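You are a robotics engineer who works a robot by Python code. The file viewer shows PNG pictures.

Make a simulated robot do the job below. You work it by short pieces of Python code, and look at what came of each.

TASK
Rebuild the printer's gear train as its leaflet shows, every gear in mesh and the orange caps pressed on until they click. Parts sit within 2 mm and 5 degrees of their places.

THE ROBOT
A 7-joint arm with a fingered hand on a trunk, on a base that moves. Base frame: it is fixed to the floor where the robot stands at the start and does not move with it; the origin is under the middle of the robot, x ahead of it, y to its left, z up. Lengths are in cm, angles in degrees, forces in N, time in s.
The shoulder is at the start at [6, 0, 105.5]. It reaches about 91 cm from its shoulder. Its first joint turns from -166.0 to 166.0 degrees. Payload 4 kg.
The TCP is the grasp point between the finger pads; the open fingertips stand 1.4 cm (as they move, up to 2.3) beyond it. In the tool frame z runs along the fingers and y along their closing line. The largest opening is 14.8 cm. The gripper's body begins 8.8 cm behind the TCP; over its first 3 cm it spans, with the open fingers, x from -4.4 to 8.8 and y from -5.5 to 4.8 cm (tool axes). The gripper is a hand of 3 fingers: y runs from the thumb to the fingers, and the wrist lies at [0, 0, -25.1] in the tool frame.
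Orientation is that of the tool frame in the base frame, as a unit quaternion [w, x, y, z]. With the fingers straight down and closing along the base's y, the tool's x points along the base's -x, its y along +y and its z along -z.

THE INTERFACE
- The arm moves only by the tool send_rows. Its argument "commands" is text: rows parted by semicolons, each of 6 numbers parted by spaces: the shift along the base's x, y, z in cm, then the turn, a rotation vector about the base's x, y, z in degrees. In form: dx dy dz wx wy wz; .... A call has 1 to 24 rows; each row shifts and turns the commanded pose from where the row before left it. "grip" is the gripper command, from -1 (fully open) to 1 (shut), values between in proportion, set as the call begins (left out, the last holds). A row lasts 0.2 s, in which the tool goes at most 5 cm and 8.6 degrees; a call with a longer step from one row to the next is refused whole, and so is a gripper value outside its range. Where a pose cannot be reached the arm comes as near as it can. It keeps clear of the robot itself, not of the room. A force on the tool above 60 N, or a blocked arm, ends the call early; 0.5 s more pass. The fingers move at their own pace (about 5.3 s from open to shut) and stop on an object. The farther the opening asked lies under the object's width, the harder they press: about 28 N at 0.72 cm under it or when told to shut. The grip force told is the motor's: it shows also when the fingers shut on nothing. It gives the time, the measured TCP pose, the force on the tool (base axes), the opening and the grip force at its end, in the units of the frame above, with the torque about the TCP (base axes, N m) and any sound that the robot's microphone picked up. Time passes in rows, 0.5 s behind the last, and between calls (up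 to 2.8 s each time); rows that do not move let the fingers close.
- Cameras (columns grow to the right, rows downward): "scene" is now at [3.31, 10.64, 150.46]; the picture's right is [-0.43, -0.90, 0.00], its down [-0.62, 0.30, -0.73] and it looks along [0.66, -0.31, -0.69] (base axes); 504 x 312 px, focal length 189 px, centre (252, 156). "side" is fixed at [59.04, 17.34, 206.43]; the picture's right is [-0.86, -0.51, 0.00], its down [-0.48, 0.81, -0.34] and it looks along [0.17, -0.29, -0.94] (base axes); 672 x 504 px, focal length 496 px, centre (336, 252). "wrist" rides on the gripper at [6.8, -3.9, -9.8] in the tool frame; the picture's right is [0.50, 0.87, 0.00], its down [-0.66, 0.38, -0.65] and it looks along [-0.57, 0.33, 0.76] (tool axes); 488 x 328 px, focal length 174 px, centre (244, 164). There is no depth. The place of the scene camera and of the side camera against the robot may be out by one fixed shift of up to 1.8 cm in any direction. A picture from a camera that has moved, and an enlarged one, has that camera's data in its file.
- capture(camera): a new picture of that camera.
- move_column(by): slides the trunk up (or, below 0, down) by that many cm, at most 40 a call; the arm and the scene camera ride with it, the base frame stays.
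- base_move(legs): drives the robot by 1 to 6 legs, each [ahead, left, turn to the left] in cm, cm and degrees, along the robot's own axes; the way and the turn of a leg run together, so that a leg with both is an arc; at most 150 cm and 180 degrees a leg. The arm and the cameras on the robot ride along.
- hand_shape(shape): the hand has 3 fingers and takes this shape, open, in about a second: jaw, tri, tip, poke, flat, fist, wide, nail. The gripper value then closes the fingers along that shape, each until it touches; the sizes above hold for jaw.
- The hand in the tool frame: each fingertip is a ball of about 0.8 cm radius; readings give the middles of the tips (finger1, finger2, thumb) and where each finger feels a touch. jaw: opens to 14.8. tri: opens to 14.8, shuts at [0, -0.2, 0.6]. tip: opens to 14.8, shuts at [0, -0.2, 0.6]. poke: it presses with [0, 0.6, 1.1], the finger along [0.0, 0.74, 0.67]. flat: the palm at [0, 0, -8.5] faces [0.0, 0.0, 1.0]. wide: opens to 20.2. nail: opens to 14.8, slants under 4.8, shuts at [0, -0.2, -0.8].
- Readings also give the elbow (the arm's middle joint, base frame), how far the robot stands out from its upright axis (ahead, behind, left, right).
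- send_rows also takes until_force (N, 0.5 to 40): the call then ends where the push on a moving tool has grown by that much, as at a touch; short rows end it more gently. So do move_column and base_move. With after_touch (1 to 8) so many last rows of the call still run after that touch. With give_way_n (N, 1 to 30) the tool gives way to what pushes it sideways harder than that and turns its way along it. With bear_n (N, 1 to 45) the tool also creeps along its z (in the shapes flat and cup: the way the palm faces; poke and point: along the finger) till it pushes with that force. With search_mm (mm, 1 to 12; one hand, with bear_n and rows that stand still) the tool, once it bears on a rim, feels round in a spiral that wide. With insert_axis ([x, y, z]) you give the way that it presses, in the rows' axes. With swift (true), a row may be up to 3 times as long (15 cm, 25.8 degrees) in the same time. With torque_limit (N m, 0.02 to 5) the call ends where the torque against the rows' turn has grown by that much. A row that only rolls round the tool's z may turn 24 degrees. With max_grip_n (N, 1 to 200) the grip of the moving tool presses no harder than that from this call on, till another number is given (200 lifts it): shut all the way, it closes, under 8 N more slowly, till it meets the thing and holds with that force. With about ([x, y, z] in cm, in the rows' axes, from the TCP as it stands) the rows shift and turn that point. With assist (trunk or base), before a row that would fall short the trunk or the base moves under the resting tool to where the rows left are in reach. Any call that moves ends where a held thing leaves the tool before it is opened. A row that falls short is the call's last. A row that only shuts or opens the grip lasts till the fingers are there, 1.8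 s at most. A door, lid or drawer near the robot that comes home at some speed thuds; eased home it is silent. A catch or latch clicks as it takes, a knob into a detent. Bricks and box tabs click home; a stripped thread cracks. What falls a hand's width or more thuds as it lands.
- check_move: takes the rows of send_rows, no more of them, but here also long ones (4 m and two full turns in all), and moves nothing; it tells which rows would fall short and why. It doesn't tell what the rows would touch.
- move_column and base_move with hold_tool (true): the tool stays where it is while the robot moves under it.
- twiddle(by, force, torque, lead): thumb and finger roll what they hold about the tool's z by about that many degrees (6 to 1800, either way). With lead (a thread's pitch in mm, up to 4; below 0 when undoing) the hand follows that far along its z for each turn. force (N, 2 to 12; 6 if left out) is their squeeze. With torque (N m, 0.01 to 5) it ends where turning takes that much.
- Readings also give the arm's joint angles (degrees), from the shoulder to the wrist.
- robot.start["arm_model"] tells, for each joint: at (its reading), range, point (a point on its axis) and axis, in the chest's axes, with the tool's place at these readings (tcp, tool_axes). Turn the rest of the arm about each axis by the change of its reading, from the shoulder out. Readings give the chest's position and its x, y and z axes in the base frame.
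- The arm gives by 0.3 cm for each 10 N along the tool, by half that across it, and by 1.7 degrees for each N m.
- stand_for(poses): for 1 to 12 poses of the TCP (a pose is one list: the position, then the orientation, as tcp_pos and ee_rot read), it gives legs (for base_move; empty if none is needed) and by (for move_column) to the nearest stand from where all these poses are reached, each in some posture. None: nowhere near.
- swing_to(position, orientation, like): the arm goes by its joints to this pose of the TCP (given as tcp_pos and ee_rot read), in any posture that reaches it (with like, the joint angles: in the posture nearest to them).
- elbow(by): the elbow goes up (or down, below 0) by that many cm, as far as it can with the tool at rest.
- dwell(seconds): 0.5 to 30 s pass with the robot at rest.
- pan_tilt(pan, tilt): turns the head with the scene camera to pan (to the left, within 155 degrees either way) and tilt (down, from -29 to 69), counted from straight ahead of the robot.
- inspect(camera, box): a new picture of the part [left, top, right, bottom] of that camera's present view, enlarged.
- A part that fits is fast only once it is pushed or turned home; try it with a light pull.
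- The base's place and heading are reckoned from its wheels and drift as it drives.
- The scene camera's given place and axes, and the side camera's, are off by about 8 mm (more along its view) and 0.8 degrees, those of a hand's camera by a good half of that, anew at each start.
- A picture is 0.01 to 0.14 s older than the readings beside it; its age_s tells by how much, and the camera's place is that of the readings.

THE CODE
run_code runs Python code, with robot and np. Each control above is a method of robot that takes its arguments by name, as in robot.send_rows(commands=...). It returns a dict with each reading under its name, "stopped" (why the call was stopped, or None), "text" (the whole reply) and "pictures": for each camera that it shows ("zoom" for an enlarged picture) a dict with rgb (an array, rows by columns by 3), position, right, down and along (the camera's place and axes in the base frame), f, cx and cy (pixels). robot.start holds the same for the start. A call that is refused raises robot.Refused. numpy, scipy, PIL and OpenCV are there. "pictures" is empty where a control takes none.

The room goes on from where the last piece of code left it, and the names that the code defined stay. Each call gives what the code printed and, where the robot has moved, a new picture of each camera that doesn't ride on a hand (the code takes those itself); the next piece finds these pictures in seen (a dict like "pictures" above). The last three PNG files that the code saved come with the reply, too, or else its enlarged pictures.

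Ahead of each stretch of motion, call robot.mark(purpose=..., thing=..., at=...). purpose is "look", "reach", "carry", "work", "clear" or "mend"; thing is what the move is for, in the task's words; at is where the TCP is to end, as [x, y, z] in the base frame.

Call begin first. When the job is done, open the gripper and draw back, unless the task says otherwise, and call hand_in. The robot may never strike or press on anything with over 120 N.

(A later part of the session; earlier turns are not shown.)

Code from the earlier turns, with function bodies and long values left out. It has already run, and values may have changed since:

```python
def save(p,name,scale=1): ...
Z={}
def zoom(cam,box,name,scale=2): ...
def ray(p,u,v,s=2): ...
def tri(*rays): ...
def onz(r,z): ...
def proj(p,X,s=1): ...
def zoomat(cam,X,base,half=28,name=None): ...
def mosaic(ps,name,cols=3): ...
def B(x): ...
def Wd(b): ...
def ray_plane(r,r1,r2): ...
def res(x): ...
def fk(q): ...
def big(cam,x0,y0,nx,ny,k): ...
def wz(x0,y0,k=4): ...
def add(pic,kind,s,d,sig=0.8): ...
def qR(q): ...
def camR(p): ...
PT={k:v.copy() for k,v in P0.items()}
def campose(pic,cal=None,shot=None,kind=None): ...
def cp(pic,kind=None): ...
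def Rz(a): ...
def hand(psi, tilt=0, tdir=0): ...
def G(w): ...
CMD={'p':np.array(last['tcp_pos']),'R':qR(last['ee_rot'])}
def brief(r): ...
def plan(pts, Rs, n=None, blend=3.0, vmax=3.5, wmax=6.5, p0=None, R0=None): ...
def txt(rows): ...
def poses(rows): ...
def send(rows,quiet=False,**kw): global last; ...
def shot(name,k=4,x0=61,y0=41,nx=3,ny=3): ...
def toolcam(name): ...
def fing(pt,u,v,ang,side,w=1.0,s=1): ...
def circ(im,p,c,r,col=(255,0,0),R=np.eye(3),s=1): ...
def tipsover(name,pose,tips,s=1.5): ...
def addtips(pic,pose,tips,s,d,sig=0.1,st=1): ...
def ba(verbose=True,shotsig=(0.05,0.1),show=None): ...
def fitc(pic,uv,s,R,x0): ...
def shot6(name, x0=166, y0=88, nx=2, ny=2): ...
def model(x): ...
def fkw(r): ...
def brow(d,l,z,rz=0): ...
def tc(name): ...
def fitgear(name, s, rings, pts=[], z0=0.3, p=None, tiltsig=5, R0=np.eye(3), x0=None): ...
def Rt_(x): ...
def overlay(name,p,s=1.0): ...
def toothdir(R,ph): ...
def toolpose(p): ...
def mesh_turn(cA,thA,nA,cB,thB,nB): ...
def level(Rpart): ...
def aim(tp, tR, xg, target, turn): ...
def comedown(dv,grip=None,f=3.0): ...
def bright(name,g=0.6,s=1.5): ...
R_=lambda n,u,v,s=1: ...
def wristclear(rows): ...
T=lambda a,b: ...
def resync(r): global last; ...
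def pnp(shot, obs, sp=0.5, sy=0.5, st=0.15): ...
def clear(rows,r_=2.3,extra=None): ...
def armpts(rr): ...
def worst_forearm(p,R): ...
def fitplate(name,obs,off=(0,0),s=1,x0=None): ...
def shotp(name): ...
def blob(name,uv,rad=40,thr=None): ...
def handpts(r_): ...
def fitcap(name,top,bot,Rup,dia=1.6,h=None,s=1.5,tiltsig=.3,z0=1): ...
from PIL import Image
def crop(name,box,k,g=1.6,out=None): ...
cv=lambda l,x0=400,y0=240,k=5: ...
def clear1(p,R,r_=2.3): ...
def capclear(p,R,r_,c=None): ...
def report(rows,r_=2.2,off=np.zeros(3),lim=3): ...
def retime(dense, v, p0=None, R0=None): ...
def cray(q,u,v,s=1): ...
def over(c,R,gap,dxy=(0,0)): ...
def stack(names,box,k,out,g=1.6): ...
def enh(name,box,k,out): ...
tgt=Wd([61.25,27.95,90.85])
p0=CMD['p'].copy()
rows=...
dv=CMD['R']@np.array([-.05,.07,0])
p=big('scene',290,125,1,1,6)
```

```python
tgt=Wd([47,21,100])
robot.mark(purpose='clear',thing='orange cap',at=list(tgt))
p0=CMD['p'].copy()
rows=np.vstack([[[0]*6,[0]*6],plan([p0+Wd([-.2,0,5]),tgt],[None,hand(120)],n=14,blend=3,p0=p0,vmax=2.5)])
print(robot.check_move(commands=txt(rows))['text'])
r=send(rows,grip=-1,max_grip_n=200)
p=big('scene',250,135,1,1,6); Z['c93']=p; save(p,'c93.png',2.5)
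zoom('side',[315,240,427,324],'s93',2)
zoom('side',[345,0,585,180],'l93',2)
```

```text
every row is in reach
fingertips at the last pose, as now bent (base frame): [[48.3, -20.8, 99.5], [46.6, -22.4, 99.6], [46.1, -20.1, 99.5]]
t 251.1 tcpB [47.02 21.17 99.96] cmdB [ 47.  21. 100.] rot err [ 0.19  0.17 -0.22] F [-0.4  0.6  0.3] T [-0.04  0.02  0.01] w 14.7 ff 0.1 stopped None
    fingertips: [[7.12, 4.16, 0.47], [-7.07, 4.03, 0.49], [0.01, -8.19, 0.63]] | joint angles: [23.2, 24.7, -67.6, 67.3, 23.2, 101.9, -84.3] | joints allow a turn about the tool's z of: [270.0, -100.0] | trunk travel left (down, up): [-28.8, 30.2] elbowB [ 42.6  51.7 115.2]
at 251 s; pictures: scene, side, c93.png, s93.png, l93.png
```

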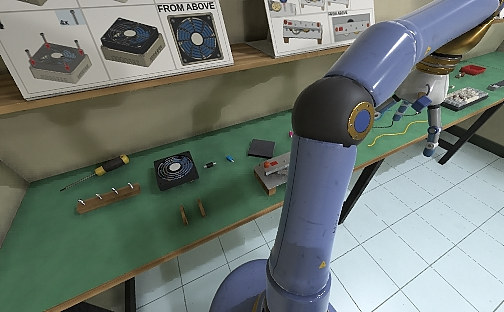

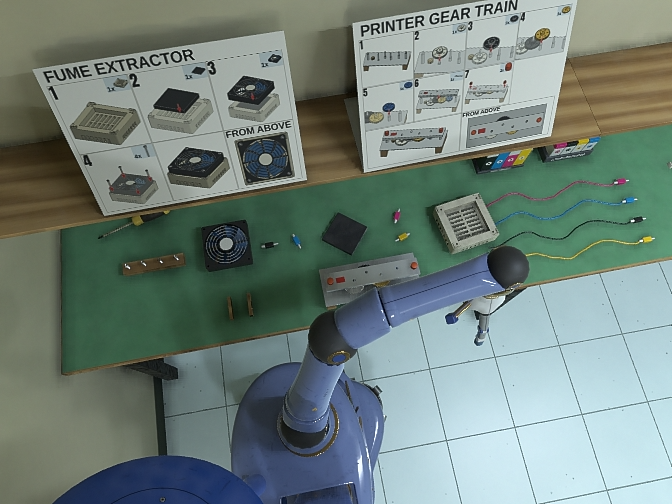

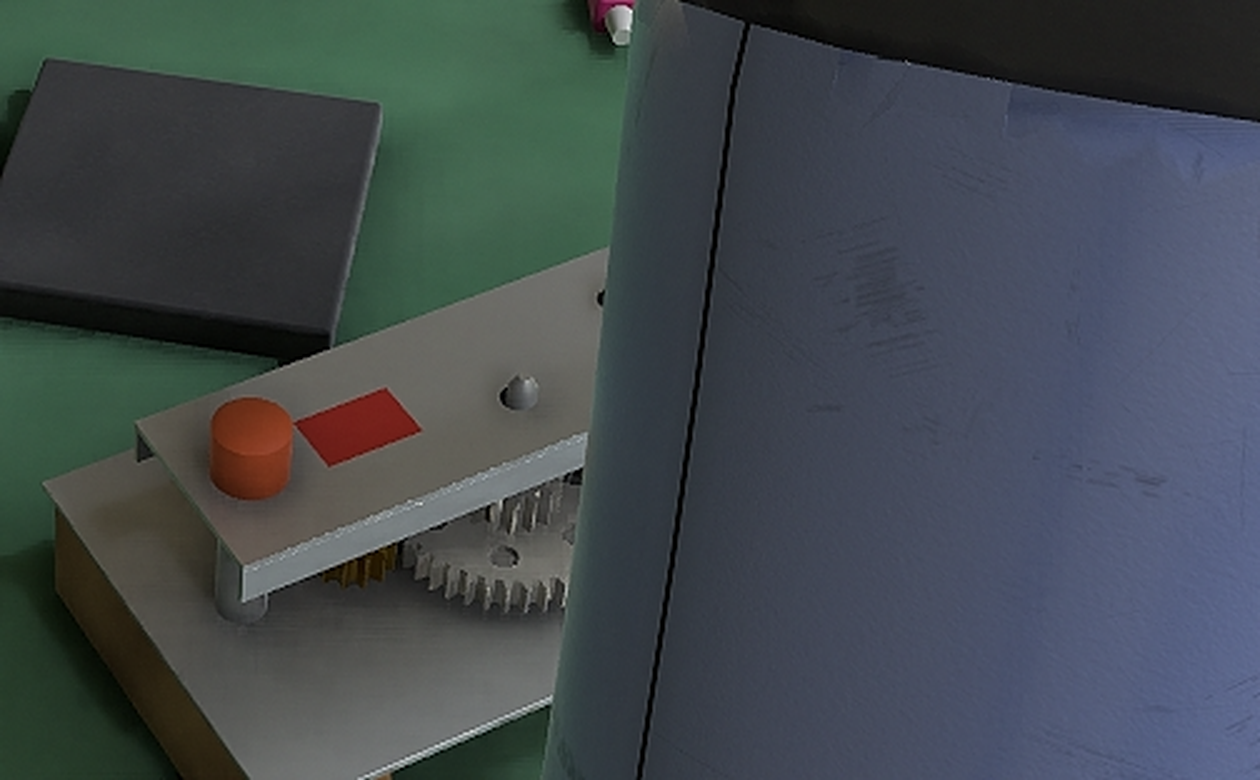

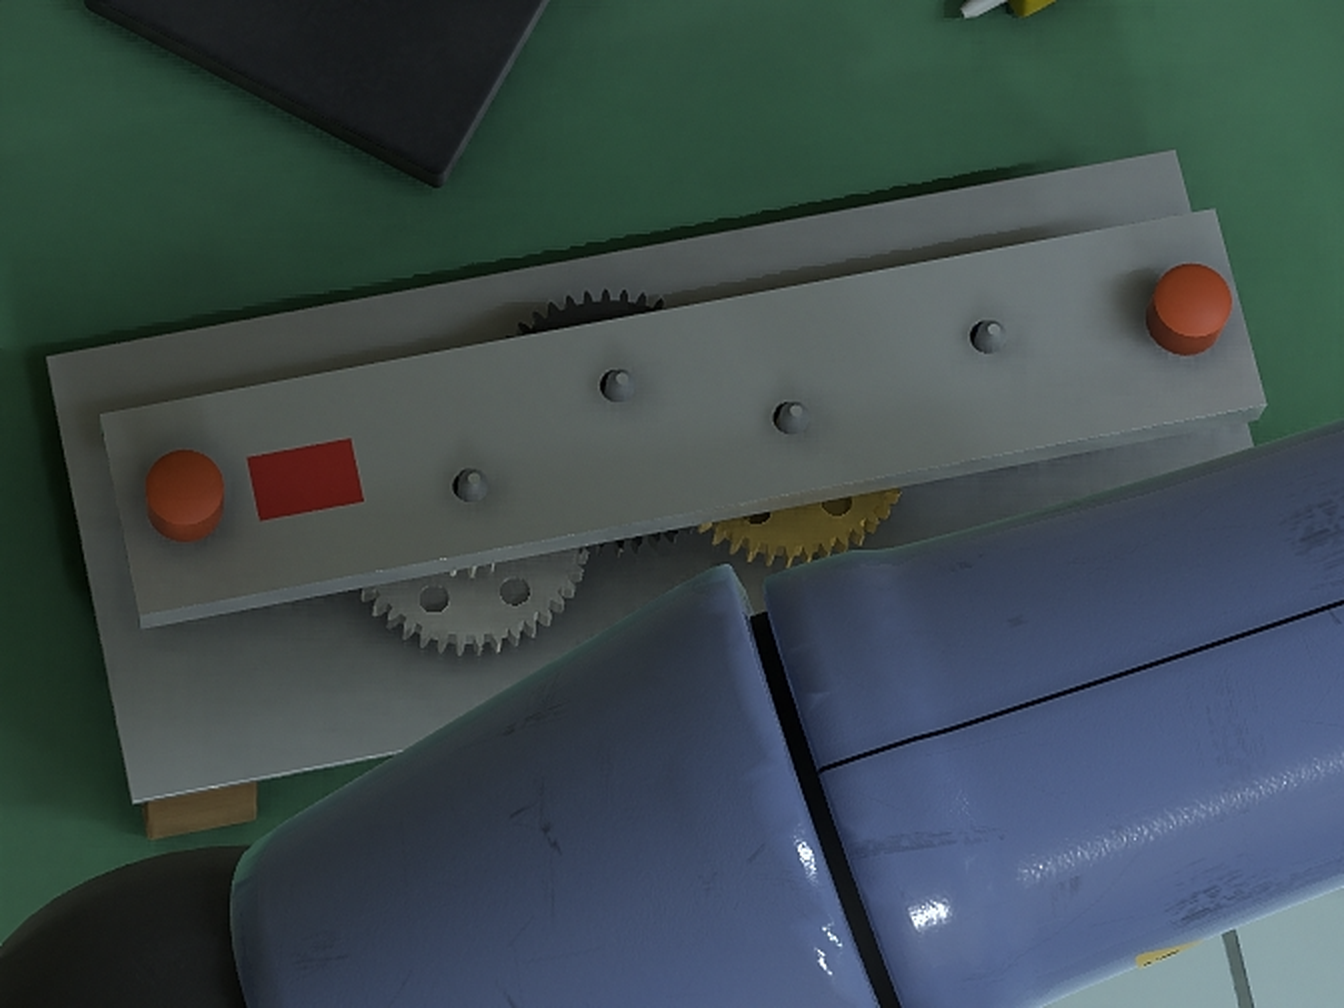

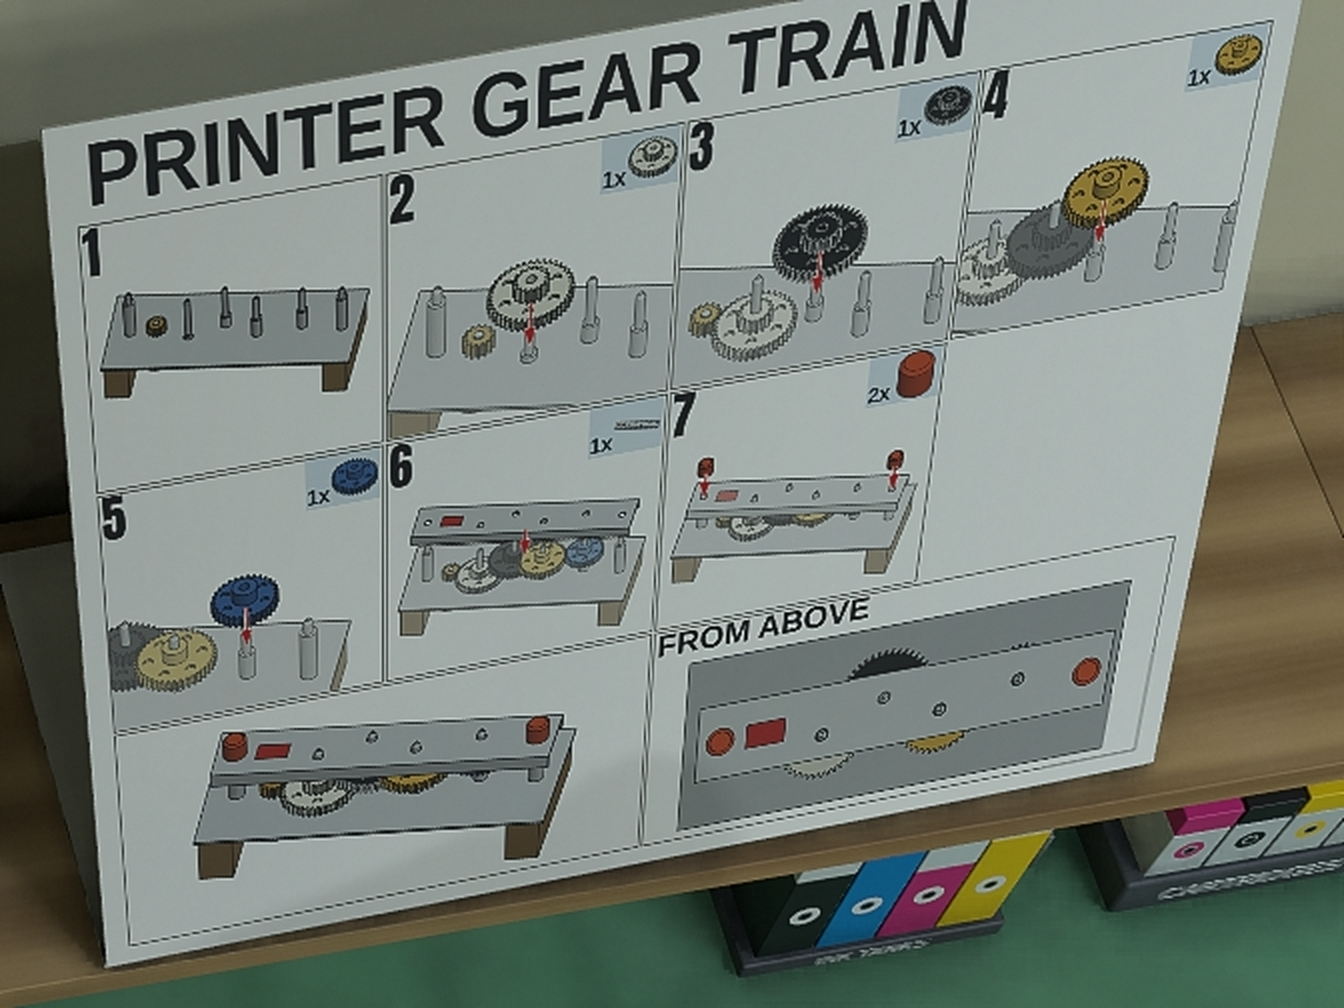

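```python
a=np.asarray(robot.start['pictures']['side']['rgb'])[130:380]; b=np.asarray(seen['side']['rgb'])[130:380]
im=Image.fromarray(np.vstack([a,b]).astype(np.uint8)); im.resize((im.width*2,im.height*2),Image.BICUBIC).save('cmp.png')
w=robot.capture(camera='wrist')['pictures']['wrist']; u,v=proj(w,PT['p4']); print(u,v)
shot6('w94',min(max(u-80,0),326),min(max(v-90,0),160),2,3); bright('w94',.7,1.3)
```

```text
400.757819670116 79.88811586560978
cam in tool [ 6.712 -4.063 -9.816] cam in cmd [ 6.865 -3.99  -9.81 ]
at 251 s; pictures: cmp.png, w94.png
```

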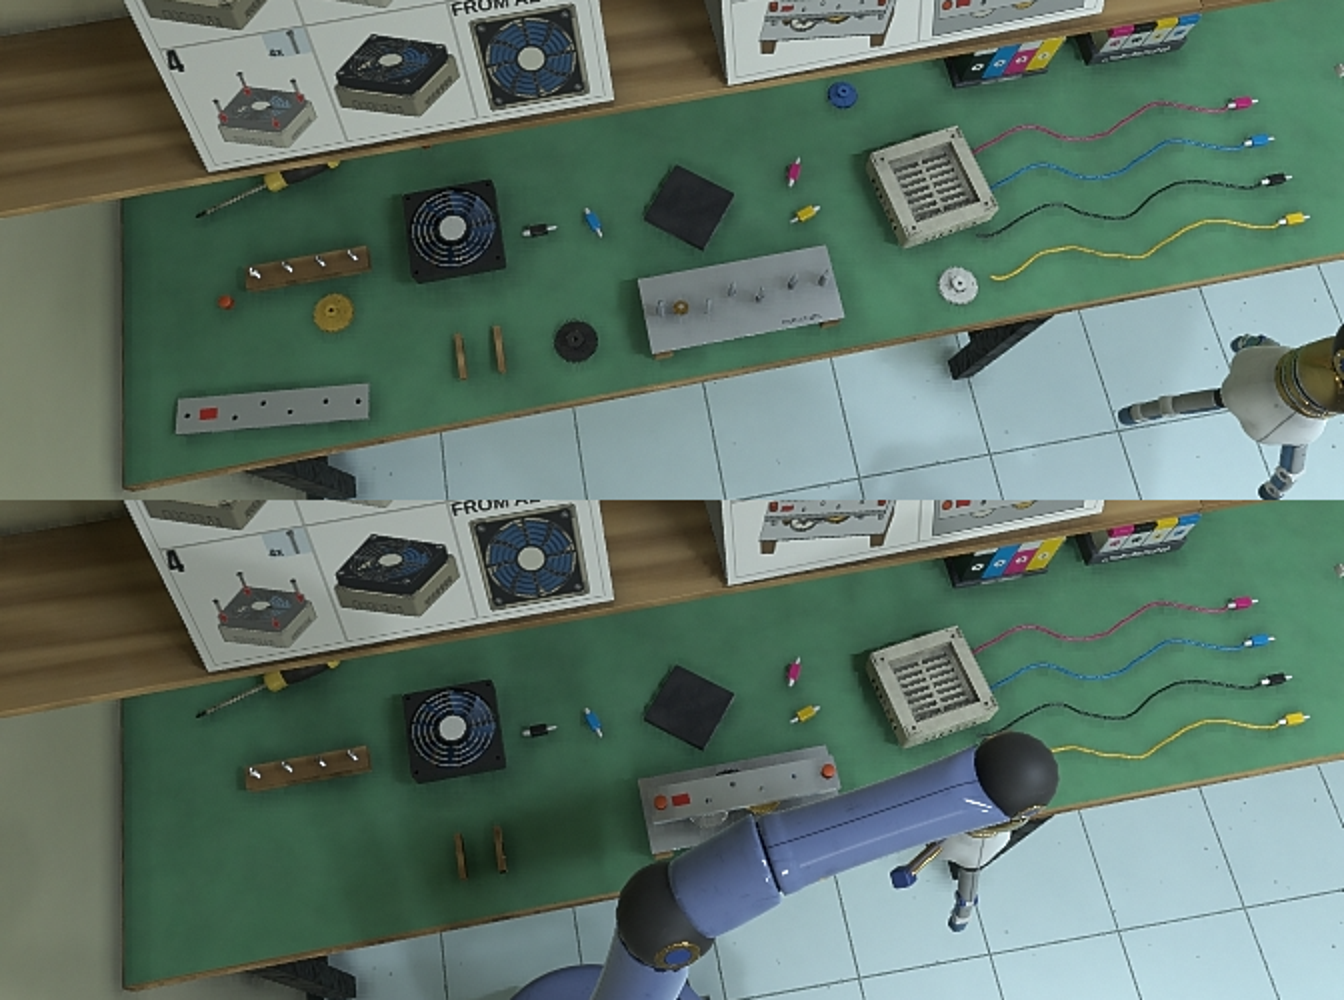

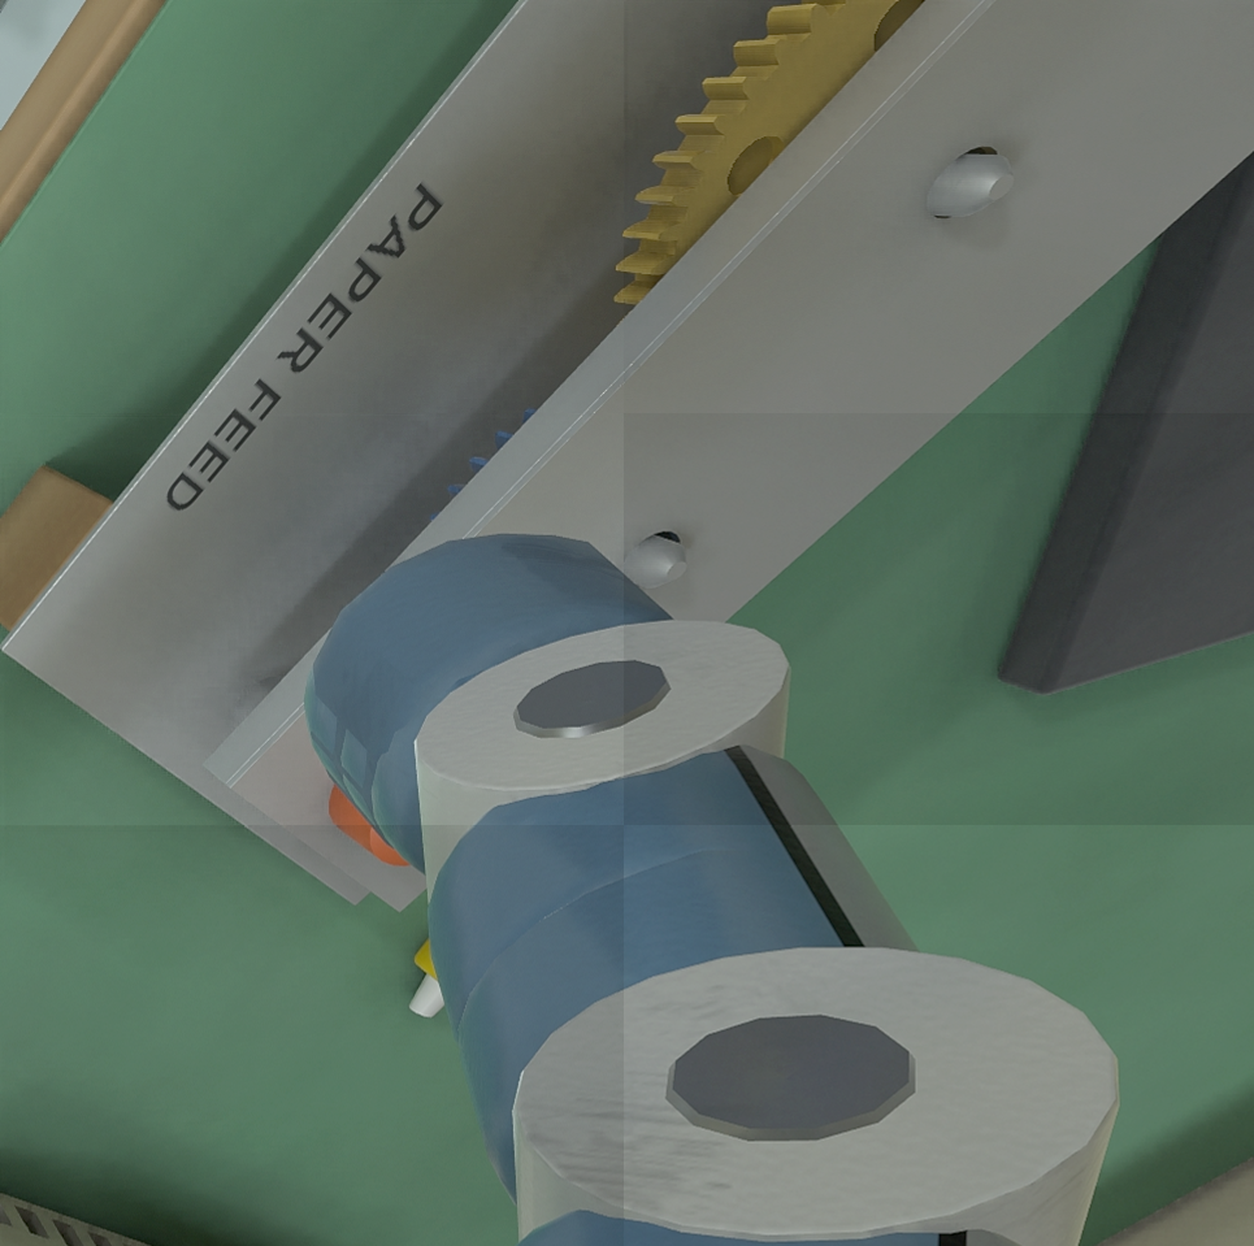

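Request:
hand_in()

```text
Handed in.
```

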